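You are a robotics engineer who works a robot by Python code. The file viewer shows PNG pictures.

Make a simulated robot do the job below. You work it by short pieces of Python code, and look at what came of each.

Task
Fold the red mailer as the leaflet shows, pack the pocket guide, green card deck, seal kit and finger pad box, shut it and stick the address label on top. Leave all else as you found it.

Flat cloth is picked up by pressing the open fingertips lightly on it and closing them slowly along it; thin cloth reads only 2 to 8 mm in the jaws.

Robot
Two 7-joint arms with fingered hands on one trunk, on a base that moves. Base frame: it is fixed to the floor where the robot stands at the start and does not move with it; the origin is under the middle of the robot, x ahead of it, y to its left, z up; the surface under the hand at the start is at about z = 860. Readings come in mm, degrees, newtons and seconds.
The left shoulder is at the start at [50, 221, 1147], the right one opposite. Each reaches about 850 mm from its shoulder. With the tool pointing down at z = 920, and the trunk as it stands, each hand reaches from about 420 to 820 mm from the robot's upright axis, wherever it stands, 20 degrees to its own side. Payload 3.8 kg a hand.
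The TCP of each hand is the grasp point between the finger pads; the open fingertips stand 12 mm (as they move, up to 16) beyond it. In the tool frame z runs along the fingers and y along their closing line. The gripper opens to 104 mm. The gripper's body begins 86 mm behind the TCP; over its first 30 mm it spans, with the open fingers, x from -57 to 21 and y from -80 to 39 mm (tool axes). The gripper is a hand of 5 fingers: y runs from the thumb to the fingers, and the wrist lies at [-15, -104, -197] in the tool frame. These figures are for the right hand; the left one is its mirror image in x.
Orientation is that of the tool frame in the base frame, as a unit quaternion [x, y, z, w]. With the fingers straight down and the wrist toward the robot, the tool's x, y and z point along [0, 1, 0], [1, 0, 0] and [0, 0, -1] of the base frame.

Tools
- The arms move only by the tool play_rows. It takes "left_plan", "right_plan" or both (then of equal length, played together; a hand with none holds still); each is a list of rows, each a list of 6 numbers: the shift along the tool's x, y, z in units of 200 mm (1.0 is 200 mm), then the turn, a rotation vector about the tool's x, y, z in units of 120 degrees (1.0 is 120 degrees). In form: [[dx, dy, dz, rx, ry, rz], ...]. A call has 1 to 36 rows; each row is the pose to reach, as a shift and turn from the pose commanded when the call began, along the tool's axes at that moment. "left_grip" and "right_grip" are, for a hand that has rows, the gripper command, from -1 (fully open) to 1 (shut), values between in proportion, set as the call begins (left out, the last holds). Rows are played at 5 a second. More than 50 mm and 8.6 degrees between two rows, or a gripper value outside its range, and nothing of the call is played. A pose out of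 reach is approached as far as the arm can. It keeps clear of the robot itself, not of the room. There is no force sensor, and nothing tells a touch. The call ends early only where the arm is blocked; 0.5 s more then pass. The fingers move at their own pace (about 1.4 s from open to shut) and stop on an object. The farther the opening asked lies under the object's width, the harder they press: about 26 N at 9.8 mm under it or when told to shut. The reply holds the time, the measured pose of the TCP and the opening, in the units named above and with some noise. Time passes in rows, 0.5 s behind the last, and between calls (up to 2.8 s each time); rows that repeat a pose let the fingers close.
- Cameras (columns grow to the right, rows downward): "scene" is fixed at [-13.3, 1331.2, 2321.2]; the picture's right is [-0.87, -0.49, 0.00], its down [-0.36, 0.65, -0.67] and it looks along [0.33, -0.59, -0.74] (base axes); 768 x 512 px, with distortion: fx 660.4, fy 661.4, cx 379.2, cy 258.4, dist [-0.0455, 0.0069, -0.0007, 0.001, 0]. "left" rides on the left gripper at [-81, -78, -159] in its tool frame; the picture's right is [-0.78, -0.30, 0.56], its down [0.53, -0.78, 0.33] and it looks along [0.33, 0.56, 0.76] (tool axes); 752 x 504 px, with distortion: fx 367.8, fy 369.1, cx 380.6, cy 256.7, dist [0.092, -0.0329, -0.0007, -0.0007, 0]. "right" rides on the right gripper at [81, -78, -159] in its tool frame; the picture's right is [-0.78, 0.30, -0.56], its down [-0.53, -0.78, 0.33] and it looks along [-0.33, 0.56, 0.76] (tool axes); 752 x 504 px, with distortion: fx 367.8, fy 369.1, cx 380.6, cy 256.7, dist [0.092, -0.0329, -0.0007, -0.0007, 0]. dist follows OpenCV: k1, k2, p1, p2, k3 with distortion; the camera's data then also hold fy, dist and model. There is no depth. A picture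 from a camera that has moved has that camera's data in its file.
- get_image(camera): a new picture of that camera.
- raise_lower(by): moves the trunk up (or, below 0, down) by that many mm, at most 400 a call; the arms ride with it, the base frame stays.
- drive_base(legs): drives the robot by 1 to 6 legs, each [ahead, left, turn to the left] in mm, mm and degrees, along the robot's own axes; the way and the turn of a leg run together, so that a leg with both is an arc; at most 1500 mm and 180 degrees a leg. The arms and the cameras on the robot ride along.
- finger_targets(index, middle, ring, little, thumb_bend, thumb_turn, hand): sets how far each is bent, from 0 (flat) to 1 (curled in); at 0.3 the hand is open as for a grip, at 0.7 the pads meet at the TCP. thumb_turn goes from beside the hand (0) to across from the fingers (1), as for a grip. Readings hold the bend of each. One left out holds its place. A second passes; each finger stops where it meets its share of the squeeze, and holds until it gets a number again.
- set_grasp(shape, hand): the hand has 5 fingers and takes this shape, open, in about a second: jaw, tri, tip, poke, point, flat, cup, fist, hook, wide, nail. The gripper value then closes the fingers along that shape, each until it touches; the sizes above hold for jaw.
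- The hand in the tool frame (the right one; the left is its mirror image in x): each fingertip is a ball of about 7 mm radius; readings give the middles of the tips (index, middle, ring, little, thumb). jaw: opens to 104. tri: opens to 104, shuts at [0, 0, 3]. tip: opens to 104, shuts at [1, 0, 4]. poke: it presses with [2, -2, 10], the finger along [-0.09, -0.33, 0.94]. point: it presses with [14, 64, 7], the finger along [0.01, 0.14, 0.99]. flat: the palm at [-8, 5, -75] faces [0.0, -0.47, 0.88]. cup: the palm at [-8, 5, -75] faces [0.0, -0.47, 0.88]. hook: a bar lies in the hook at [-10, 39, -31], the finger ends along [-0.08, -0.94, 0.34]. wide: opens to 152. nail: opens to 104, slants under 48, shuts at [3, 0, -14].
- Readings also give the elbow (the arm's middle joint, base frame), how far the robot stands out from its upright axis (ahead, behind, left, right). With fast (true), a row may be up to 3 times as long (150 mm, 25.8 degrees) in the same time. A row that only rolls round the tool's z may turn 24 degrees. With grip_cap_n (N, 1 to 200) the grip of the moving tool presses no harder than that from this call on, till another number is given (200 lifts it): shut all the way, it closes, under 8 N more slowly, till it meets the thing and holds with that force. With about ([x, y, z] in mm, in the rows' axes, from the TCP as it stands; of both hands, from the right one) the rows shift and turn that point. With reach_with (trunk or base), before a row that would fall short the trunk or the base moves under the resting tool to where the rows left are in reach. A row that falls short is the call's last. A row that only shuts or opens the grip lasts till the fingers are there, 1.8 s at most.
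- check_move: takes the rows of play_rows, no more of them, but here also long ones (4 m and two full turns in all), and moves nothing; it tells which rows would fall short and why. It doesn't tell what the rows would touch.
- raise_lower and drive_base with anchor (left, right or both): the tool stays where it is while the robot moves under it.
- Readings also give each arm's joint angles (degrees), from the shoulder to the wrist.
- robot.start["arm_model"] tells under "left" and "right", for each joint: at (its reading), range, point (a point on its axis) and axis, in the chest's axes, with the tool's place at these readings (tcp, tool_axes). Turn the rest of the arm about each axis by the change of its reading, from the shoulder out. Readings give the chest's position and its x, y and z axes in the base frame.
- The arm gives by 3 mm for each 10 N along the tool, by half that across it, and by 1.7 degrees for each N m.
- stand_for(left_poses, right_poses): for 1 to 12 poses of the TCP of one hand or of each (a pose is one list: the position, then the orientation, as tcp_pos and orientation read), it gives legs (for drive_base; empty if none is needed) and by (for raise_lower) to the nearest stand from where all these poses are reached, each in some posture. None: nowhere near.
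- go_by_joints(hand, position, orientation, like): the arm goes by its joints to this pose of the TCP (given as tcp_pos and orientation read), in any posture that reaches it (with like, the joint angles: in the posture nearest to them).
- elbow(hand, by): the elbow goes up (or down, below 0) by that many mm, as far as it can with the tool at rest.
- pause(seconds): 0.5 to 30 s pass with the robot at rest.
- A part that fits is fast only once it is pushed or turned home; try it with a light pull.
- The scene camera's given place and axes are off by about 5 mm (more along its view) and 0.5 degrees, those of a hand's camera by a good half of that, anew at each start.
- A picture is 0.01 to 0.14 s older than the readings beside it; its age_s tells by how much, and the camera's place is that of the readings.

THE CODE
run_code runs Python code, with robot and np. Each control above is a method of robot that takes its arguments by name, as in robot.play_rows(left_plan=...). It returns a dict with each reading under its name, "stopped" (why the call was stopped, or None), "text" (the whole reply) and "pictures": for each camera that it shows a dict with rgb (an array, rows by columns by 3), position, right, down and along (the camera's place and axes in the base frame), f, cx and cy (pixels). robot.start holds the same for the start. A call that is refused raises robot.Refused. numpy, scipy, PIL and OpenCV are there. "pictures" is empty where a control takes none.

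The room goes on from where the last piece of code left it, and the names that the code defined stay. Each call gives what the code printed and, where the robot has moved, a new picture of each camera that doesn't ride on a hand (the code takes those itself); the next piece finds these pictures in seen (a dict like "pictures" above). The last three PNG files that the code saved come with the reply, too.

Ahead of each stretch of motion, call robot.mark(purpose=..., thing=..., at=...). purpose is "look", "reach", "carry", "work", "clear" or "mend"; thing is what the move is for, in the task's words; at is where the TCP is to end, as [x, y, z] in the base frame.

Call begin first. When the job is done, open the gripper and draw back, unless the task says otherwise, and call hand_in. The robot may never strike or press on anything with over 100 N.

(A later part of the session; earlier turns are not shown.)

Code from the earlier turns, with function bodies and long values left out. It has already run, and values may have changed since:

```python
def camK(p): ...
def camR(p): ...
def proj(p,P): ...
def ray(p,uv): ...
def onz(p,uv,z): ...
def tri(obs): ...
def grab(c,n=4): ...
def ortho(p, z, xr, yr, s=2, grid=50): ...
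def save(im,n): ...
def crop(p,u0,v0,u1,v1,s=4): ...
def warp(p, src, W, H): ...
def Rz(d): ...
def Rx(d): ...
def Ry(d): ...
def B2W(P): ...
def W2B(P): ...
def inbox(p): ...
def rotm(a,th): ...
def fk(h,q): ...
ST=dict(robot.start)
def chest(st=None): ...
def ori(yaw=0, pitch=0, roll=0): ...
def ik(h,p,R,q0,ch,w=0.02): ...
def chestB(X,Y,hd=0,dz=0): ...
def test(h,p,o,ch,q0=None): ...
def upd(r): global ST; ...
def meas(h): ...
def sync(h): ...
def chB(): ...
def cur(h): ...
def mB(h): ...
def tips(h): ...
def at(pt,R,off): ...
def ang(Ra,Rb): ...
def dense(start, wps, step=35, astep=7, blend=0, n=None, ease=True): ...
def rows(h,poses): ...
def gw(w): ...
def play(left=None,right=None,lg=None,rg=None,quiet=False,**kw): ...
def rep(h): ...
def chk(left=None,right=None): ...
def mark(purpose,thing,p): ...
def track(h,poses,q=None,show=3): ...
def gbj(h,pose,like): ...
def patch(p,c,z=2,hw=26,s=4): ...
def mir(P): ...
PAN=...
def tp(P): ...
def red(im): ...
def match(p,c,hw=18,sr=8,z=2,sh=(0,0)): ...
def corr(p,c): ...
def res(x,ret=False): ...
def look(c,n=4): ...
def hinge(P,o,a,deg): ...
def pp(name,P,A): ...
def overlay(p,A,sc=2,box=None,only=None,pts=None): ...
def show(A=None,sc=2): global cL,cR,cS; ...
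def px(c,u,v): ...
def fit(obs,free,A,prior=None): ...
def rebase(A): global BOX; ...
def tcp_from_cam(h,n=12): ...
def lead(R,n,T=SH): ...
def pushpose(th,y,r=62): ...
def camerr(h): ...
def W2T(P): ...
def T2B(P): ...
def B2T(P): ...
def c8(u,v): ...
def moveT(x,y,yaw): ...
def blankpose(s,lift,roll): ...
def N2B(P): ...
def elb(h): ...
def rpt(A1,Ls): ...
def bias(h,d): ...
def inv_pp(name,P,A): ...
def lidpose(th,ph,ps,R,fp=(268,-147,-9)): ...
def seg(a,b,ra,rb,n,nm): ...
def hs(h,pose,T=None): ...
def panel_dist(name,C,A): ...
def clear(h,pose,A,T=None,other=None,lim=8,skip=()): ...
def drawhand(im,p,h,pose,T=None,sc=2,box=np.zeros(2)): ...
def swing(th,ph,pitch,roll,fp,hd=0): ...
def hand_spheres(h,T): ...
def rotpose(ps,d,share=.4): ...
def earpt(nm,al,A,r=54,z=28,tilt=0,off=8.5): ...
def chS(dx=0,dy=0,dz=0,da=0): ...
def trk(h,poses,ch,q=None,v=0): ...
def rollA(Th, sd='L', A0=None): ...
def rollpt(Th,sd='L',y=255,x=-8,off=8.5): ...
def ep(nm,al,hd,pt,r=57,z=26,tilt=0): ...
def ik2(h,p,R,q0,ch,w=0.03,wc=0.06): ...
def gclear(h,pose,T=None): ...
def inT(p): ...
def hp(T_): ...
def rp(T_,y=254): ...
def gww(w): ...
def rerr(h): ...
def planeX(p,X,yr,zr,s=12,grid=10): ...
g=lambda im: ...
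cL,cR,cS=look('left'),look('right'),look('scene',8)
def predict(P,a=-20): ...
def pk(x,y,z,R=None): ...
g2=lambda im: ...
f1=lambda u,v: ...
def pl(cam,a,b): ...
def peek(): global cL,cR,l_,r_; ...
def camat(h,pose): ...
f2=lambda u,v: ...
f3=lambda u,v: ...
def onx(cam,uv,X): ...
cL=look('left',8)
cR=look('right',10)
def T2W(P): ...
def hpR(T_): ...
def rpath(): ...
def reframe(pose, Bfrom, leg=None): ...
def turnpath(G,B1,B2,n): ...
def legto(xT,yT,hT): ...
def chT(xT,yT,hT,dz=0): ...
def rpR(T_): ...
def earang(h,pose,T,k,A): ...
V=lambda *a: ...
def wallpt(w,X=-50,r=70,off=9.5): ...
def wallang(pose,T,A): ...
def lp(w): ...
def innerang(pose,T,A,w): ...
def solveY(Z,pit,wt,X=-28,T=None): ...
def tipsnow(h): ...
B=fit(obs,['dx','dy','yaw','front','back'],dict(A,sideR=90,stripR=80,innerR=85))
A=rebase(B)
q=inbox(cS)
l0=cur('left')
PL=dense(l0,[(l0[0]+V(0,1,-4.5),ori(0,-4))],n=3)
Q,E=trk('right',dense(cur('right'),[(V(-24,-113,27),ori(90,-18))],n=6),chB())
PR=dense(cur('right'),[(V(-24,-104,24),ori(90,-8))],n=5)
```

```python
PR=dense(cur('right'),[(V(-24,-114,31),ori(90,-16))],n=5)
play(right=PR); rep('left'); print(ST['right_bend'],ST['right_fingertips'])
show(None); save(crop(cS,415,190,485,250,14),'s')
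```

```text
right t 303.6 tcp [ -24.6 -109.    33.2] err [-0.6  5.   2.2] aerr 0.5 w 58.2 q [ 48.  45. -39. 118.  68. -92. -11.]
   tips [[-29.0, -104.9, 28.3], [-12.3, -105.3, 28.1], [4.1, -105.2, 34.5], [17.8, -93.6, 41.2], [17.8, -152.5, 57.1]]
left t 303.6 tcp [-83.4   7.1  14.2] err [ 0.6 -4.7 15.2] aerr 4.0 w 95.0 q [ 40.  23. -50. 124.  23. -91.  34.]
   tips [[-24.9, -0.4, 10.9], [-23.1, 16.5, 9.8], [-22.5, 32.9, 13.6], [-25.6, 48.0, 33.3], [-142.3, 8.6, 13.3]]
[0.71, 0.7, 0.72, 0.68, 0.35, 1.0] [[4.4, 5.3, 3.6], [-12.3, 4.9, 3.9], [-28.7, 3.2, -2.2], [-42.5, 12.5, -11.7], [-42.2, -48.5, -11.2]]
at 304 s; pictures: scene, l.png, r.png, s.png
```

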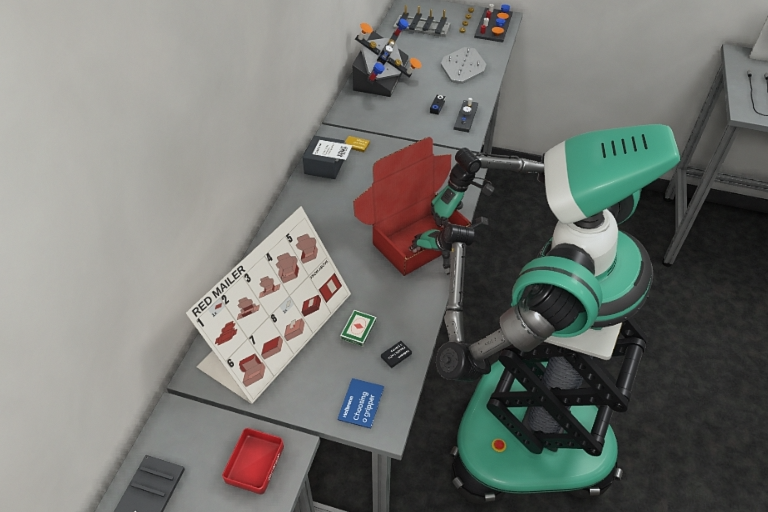

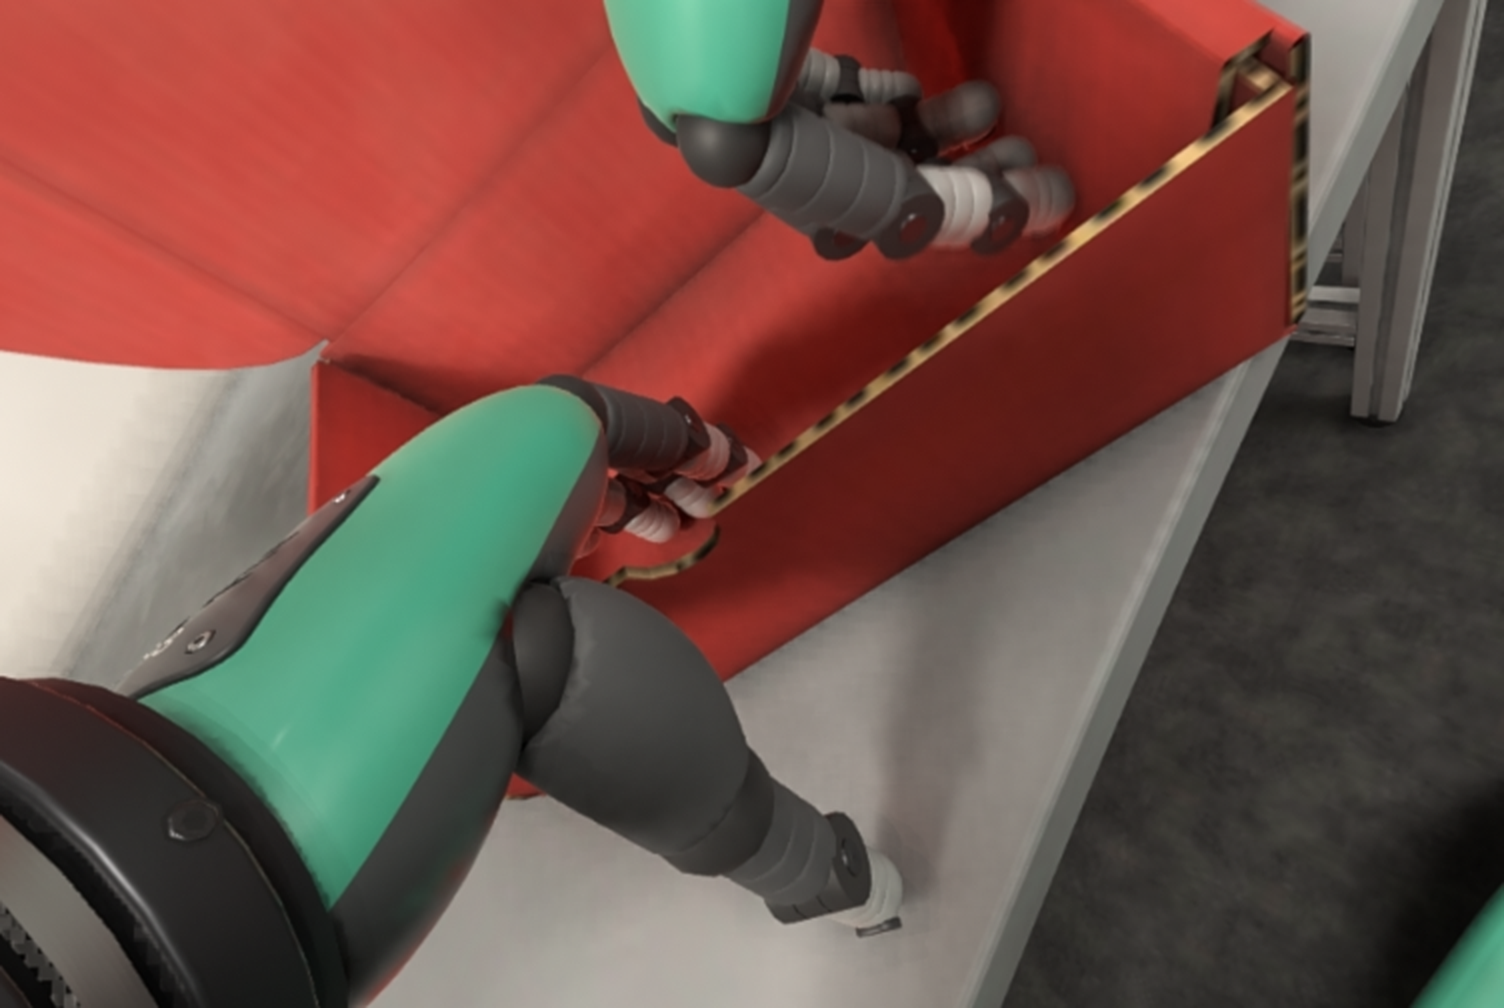

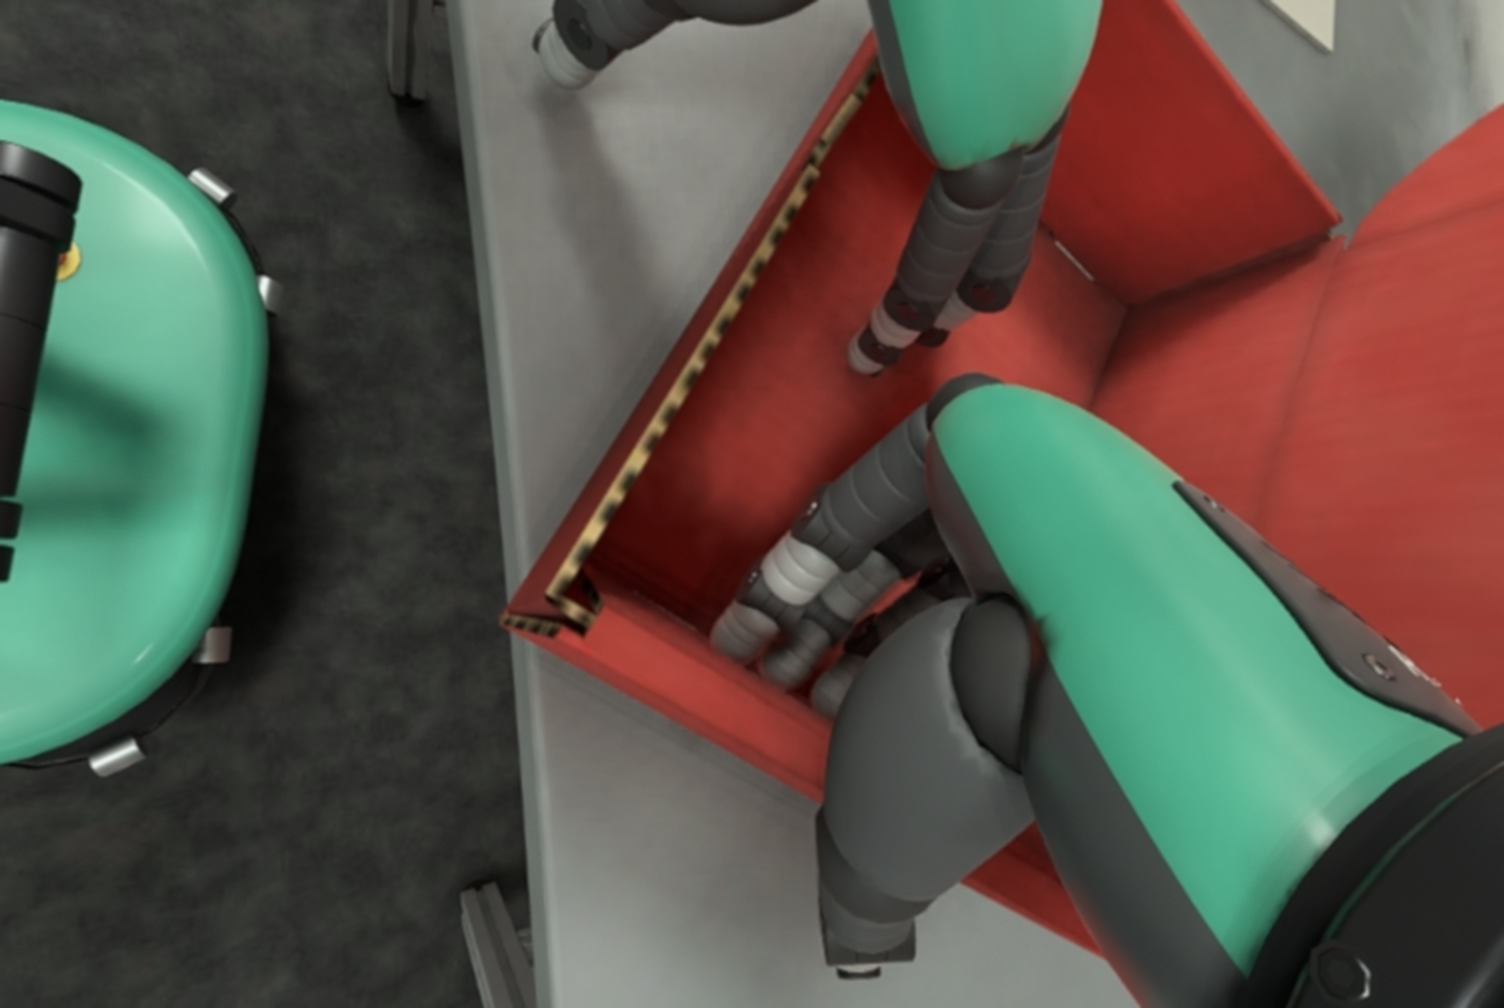

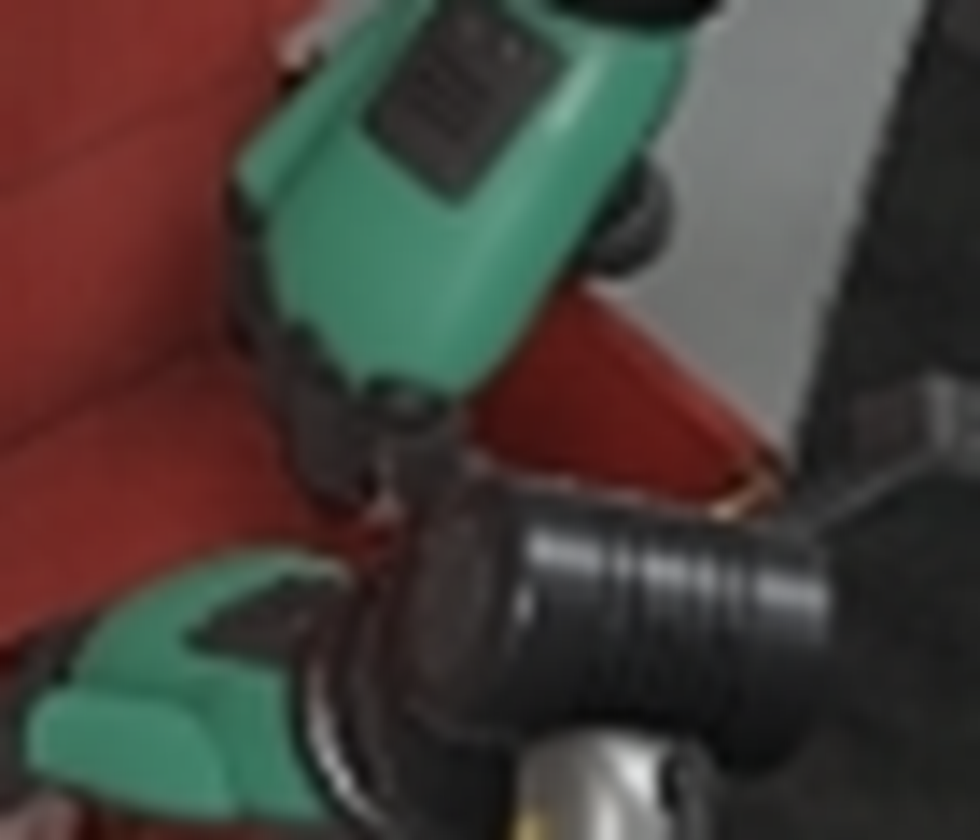

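```python
obs=[('l','base',(-77.5,-120),(1290,334)),('l','front',(-152,-118),(1291,86)),('l','back',(151.5,118),(328,347)),('l','front',(-152,-10.5),(717,508)),
('r','front',(-152,-118),(553,590)),('r','base',(-78.5,-122),(504,620)),('r','back',(151.5,118),(1335,232)),('r','base',(76,114),(1127,303))]
B=fit(obs,['dx','dy','yaw','front','back'],dict(A,sideR=90,stripR=80,innerR=90))
save(crop(cR,235,255,435,385,7),'r'); save(crop(cL,560,0,680,180,6),'l')
q=inbox(cR)
for uv in ((598,575),(640,598),(690,625),(504,622),(530,640),(1127,303),(1055,240),(1092,278)):
    print(uv,(onz(q,px('r',*uv),2.5)[0]-[B['dx'],B['dy'],0]).round(1))
```

```text
{'dx': 1.4, 'dy': -8.1, 'yaw': -0.6, 'front': 85.2, 'back': 87.8} res [ 0.3 -5.3  0.9 -3.4 -3.3  4.7 -5.8  3.1  0.9 -1.  -1.3 -2.   1.7  0.9  0.1  5.3]
(598, 575) [-64.  -99.7   2.5]
(640, 598) [-50.4 -99.2   2.5]
(690, 625) [-33.2 -98.5   2.5]
(504, 622) [ -78.7 -122.2    2.5]
(530, 640) [ -70.6 -123.1    2.5]
(1127, 303) [ 73.8 115.5   2.5]
(1055, 240) [ 28.4 111.3   2.5]
(1092, 278) [ 52.3 111.3   2.5]
at 304 s; pictures: r.png, l.png
```

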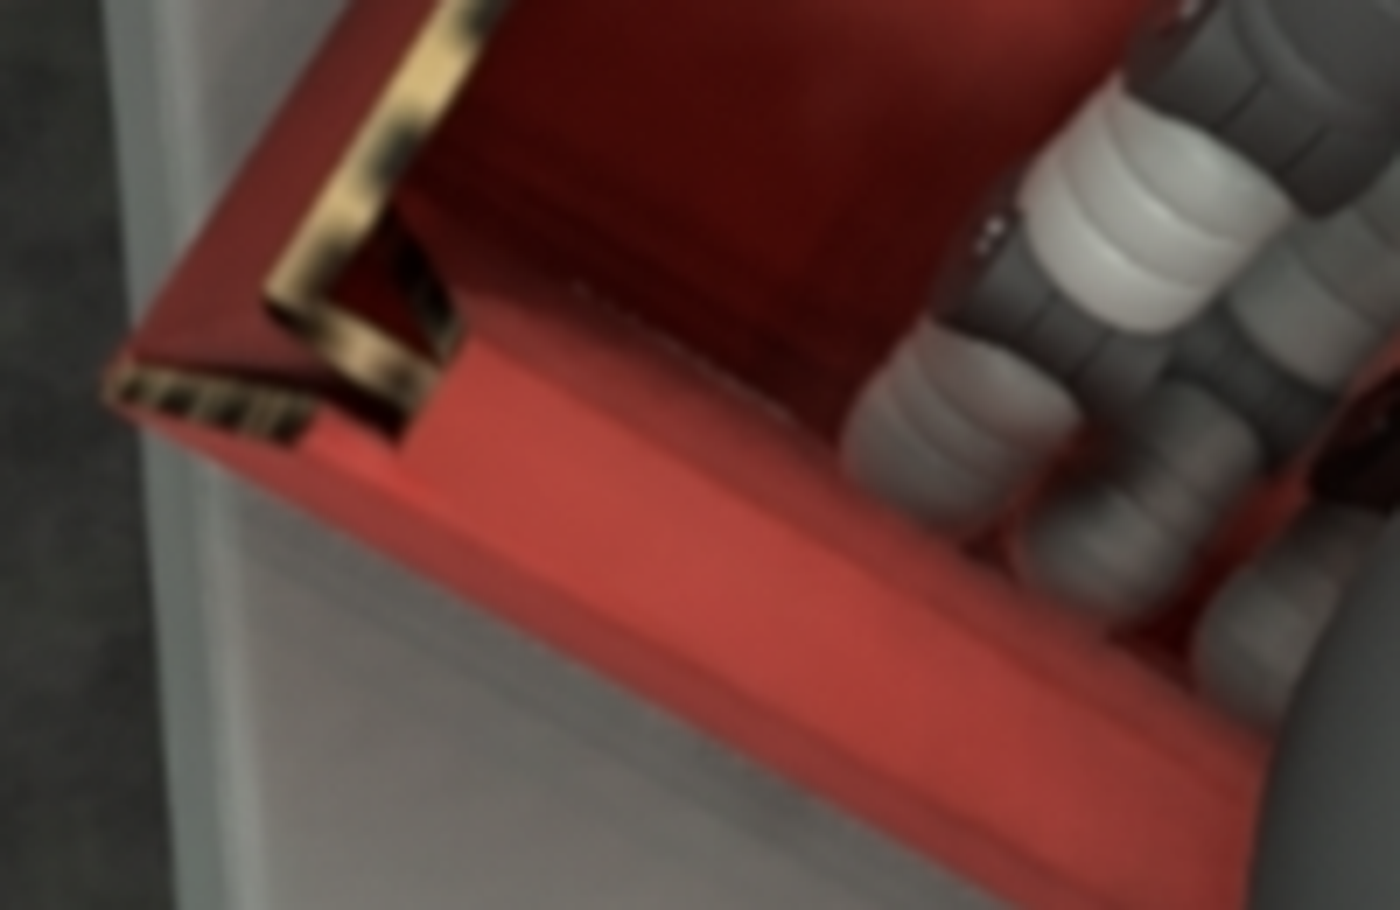

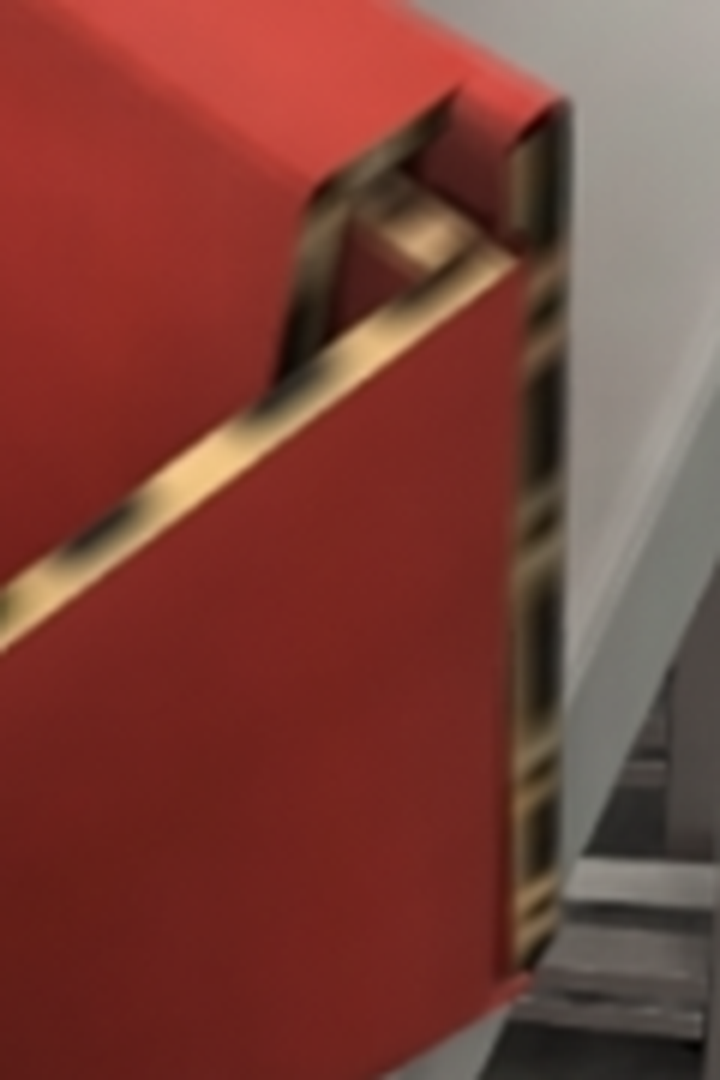

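```python
PR=dense(cur('right'),[(V(-24,-106.5,30),ori(90,-10)),(V(-23,-104.5,15),ori(90,-3))],n=5)
mark('work','right inner wall of the mailer, tabs to the slots',PR[-1][0])
play(right=PR); rep('left'); print(ST['right_bend'],ST['right_fingertips'])
show(dict(A,dy=-7,sideR=90,stripR=85,innerR=84))
```

```text
right t 306.4 tcp [ -23.  -103.7   14.2] err [ 0.   0.8 -0.8] aerr 0.2 w 56.3 q [ 36.  50. -32. 121.  71. -76. -17.]
   tips [[-26.5, -98.6, 12.0], [-12.2, -100.9, 13.0], [5.2, -99.6, 16.2], [19.5, -90.8, 25.4], [18.8, -150.0, 27.5]]
left t 306.4 tcp [-81.4   6.7  14.8] err [ 2.5 -5.2 15.8] aerr 3.8 w 95.0 q [ 40.  23. -50. 123.  23. -91.  34.]
   tips [[-22.9, -0.3, 11.5], [-20.9, 16.2, 11.2], [-20.8, 33.0, 14.3], [-24.1, 48.1, 34.0], [-141.8, 7.3, 14.2]]
[0.71, 0.72, 0.71, 0.68, 0.36, 1.0] [[3.5, 5.2, 1.9], [-10.8, 2.9, 1.1], [-28.2, 4.1, -2.1], [-42.5, 12.5, -11.7], [-41.9, -46.8, -10.8]]
at 307 s; pictures: scene, l.png, r.png, s.png
```

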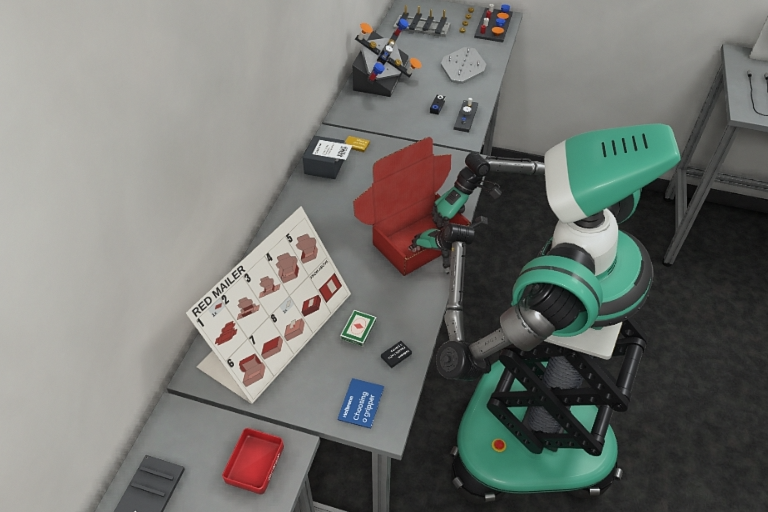

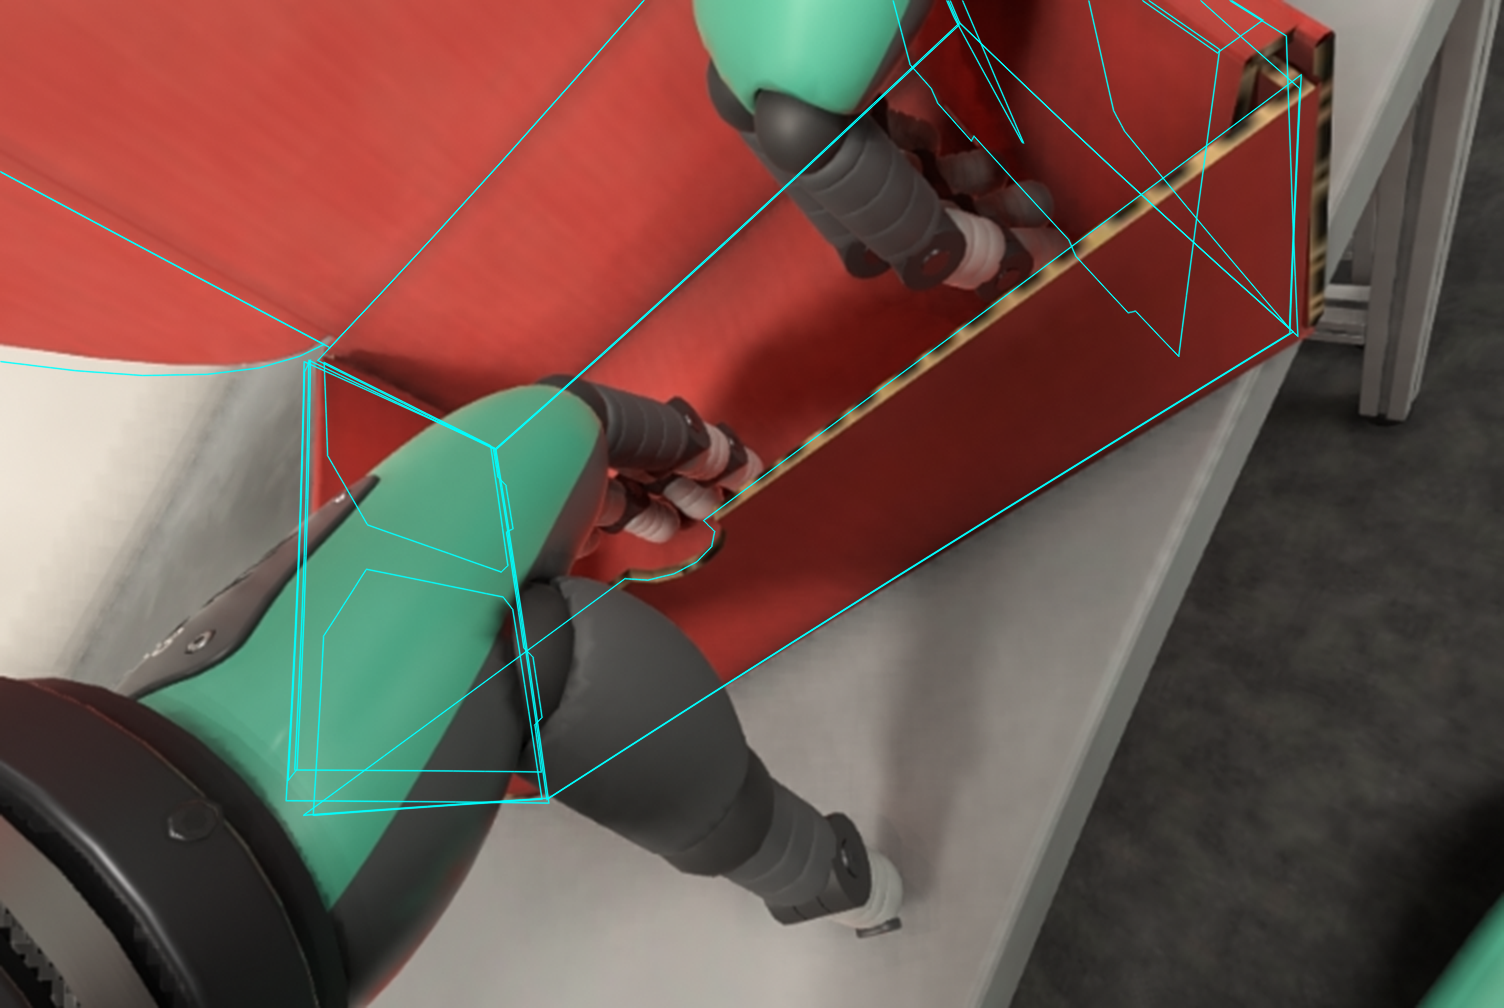

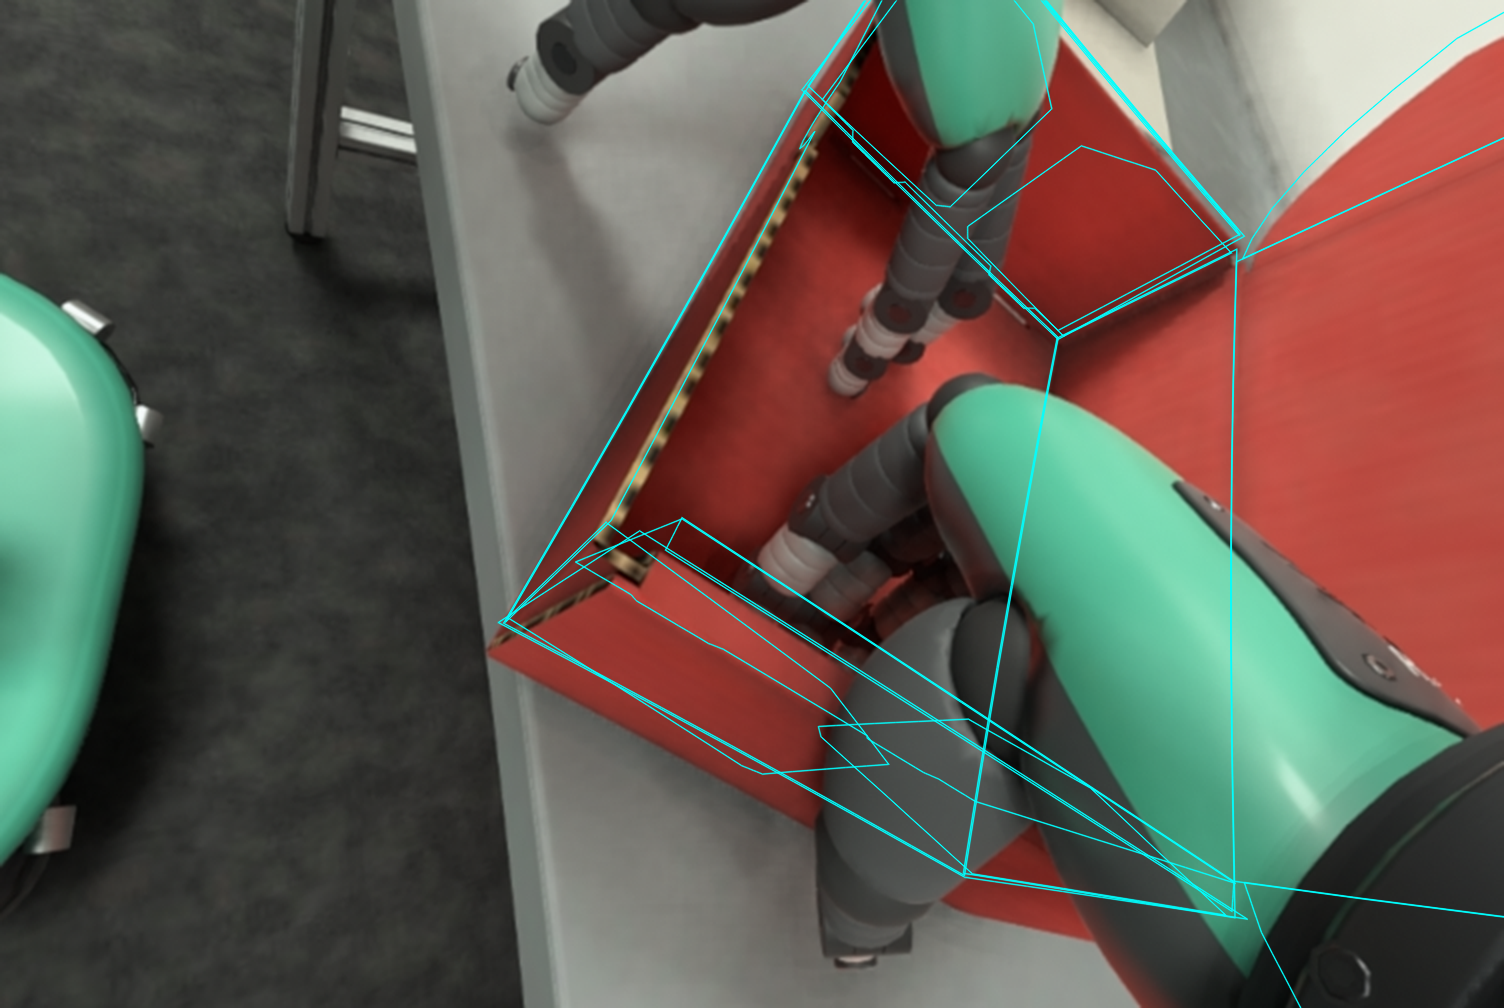

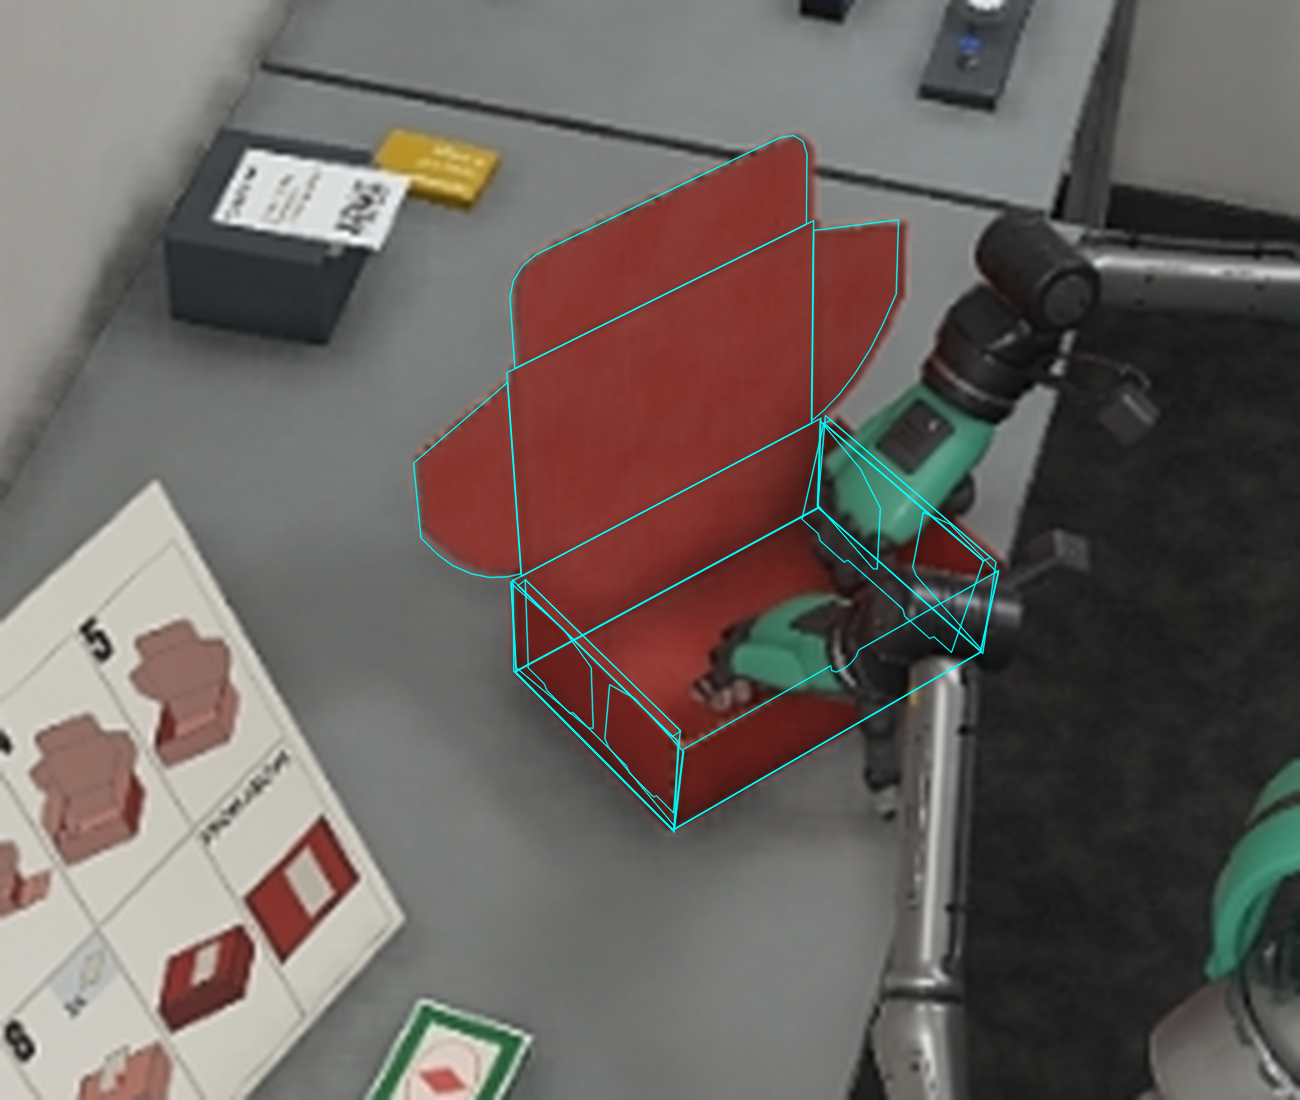

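```python
PR=dense(cur('right'),[(V(-23,-121,19.5),ori(90,-22))],n=8)
Lh=hs('left',mB('left')); print(clear('right',PR[-1],A,None,Lh,0,skip=tuple(PAN)))
C,r_,n_=hs('right',PR[-1]); print(np.linalg.norm(C[n_.index('cam')]-Lh[0][Lh[2].index('cam')]))
play(right=PR); rep('left'); print(ST['right_bend'],ST['right_fingertips'])
show(None); save(crop(cR,235,235,435,385,6),'s')
```

```text
{}
85.79222563372038
right t 310.9 tcp [ -24.8 -116.8   18.9] err [-1.8  4.2 -0.6] aerr 0.5 w 55.3 q [ 50.  43. -42. 116.  66. -96. -10.]
   tips [[-29.0, -112.6, 13.6], [-15.4, -112.2, 13.5], [3.4, -112.2, 19.4], [17.7, -100.9, 25.3], [17.4, -155.6, 45.5]]
left t 310.9 tcp [-80.2   8.7  14.6] err [ 3.7 -3.1 15.6] aerr 3.9 w 94.9 q [ 40.  23. -50. 123.  23. -91.  34.]
   tips [[-21.8, 1.4, 11.3], [-21.5, 19.2, 10.0], [-19.4, 34.6, 14.0], [-22.6, 49.8, 33.7], [-138.6, 9.3, 13.8]]
[0.71, 0.71, 0.71, 0.68, 0.37, 1.0] [[4.2, 5.8, 3.4], [-9.4, 6.3, 3.4], [-28.2, 4.1, -2.1], [-42.5, 12.5, -11.7], [-42.3, -45.8, -10.4]]
at 311 s; pictures: scene, l.png, r.png, s.png
```

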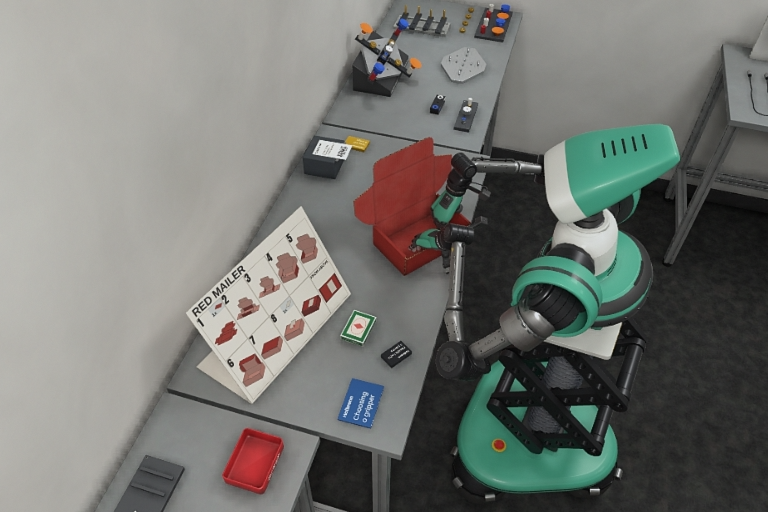

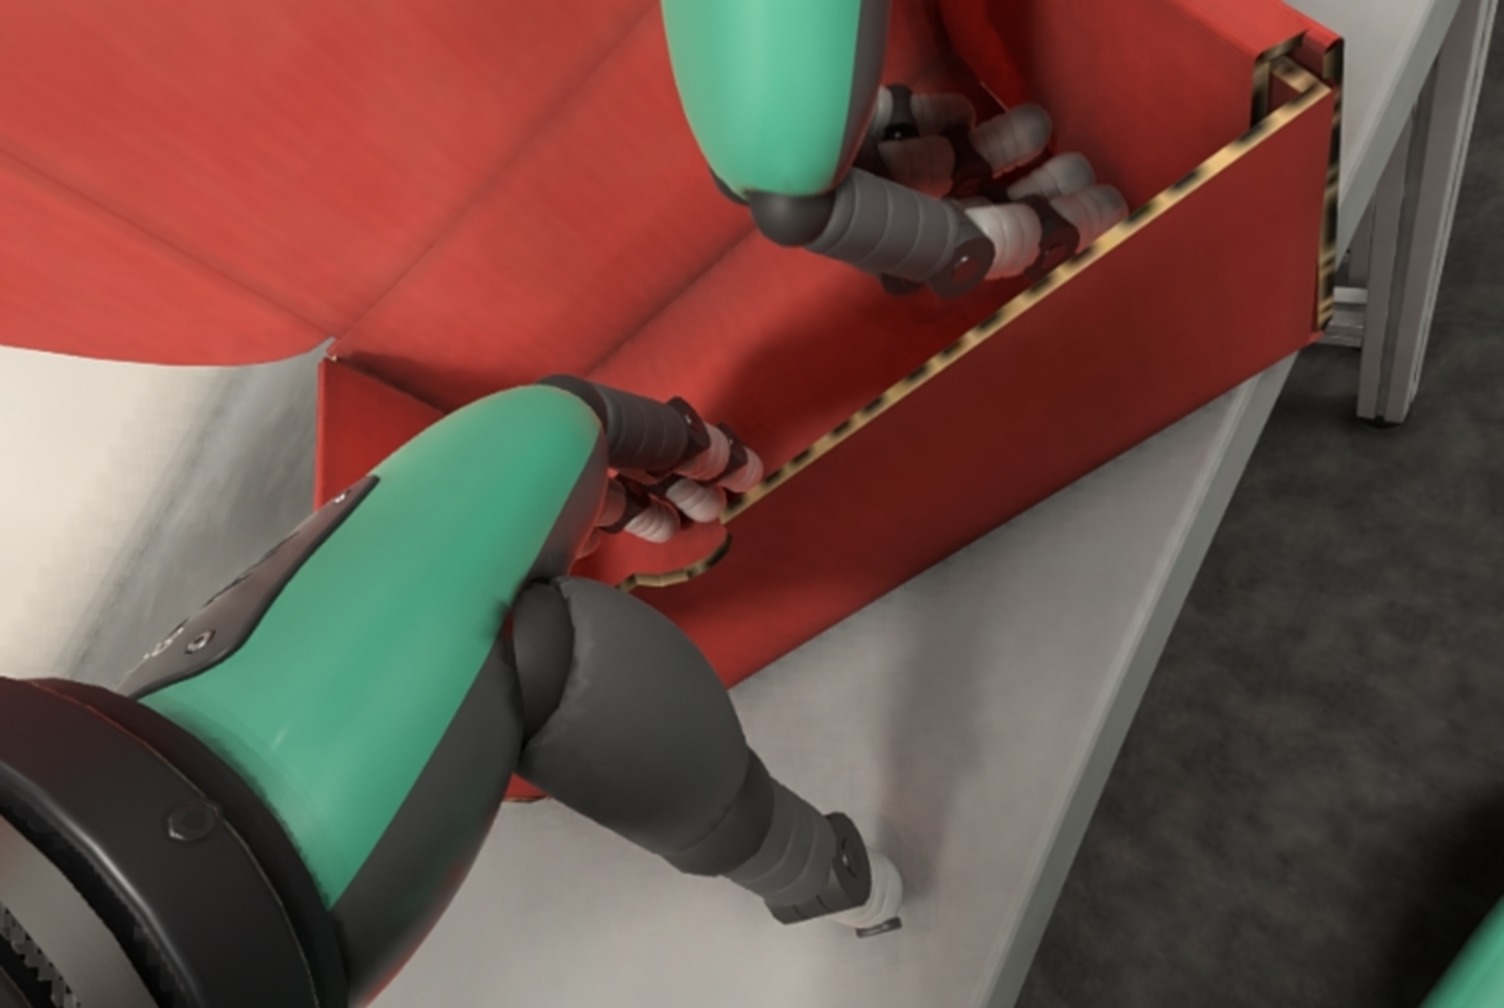

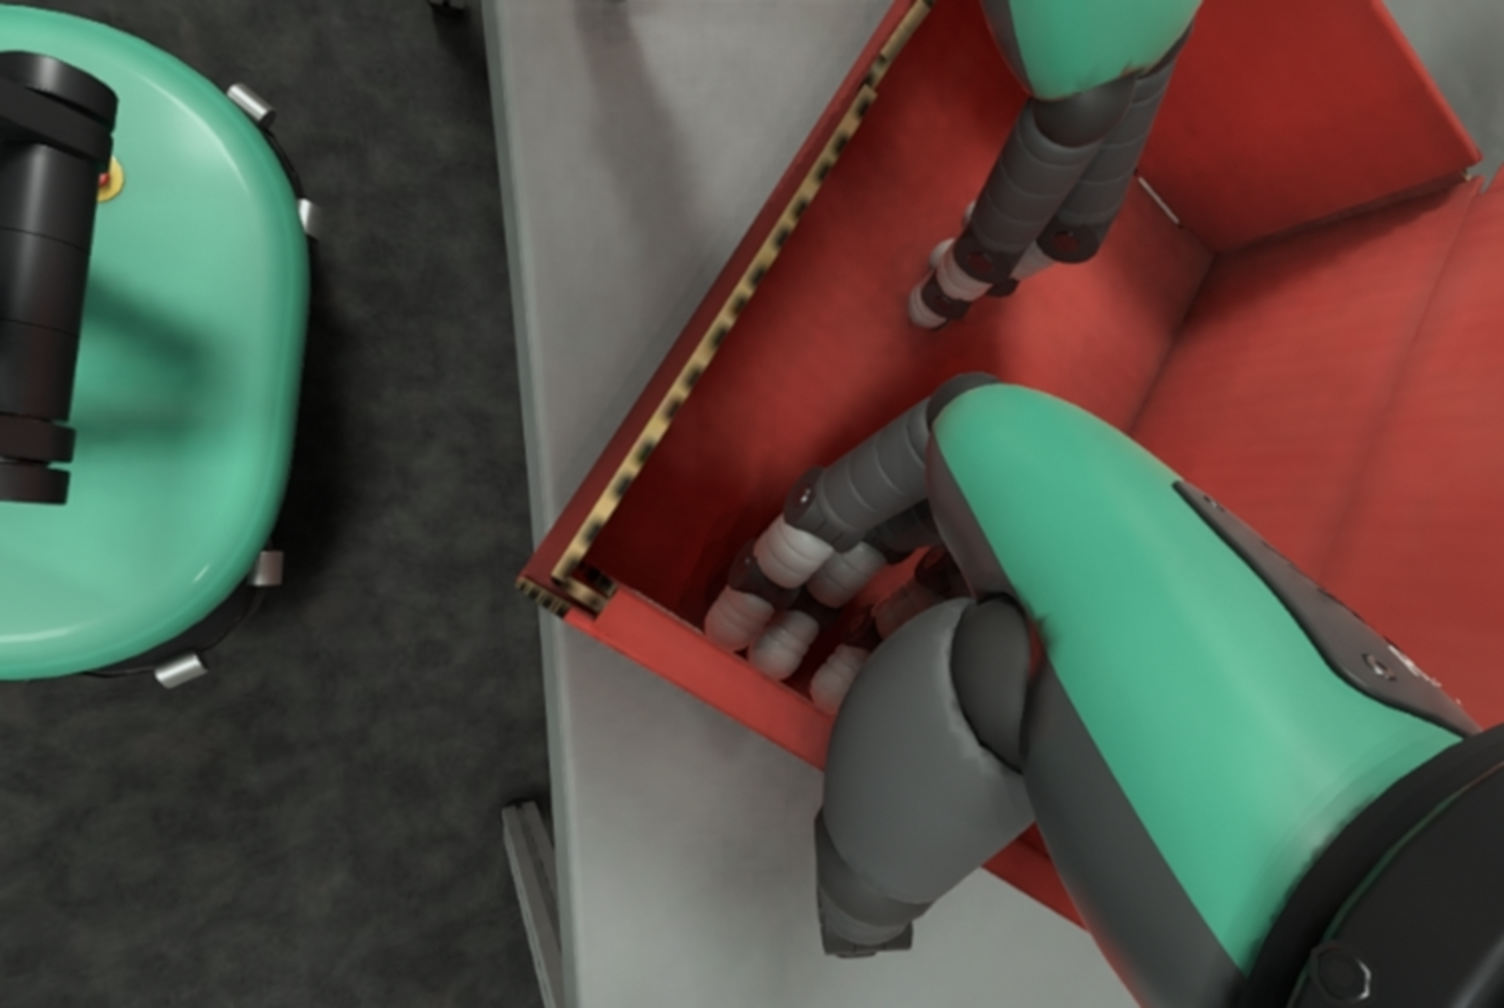

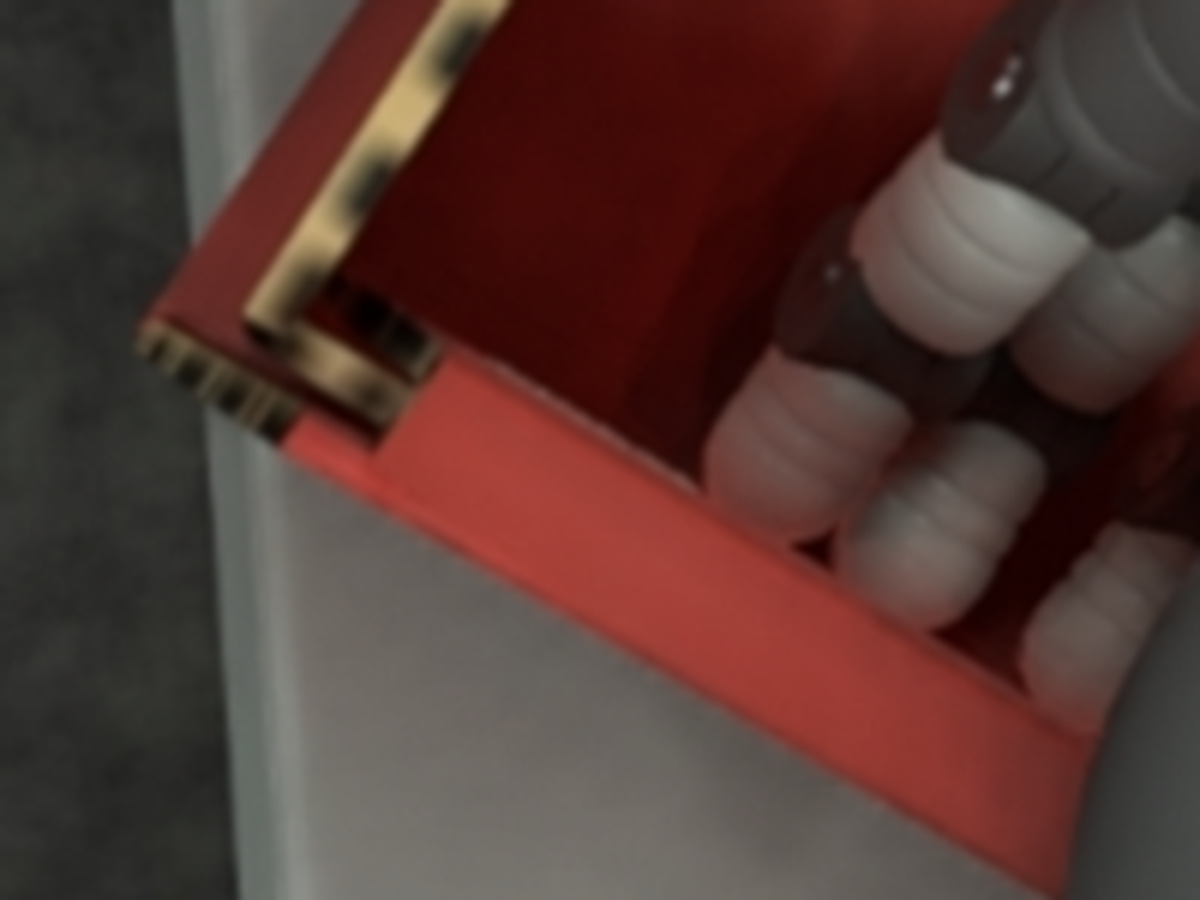

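```python
PR=dense(cur('right'),[(V(-23,-125.5,19.5),ori(90,-24))],n=3)
play(right=PR); rep('left'); print(ST['right_bend'],ST['right_fingertips'])
show(None); save(crop(cR,235,235,435,385,6),'s');  save(crop(cL,470,0,690,180,6),'l')
```

```text
right t 314.3 tcp [ -24.6 -119.3   21.4] err [-1.6  6.2  1.9] aerr 0.9 w 53.2 q [ 51.  43. -43. 115.  66. -98. -10.]
   tips [[-27.5, -115.2, 16.8], [-11.1, -117.6, 17.5], [3.6, -114.4, 21.7], [17.7, -102.7, 27.2], [17.4, -154.1, 47.6]]
left t 314.3 tcp [-81.6   8.3  14.3] err [ 2.4 -3.6 15.3] aerr 3.9 w 94.8 q [ 40.  23. -50. 123.  23. -91.  34.]
   tips [[-23.1, 0.9, 11.0], [-22.4, 19.1, 10.2], [-20.7, 34.1, 13.7], [-23.9, 49.3, 33.4], [-139.9, 8.8, 13.5]]
[0.71, 0.71, 0.71, 0.68, 0.38, 1.0] [[2.9, 5.6, 2.6], [-13.5, 3.0, 3.0], [-28.2, 4.1, -2.1], [-42.5, 12.5, -11.7], [-41.6, -42.8, -10.0]]
at 315 s; pictures: scene, r.png, s.png, l.png
```

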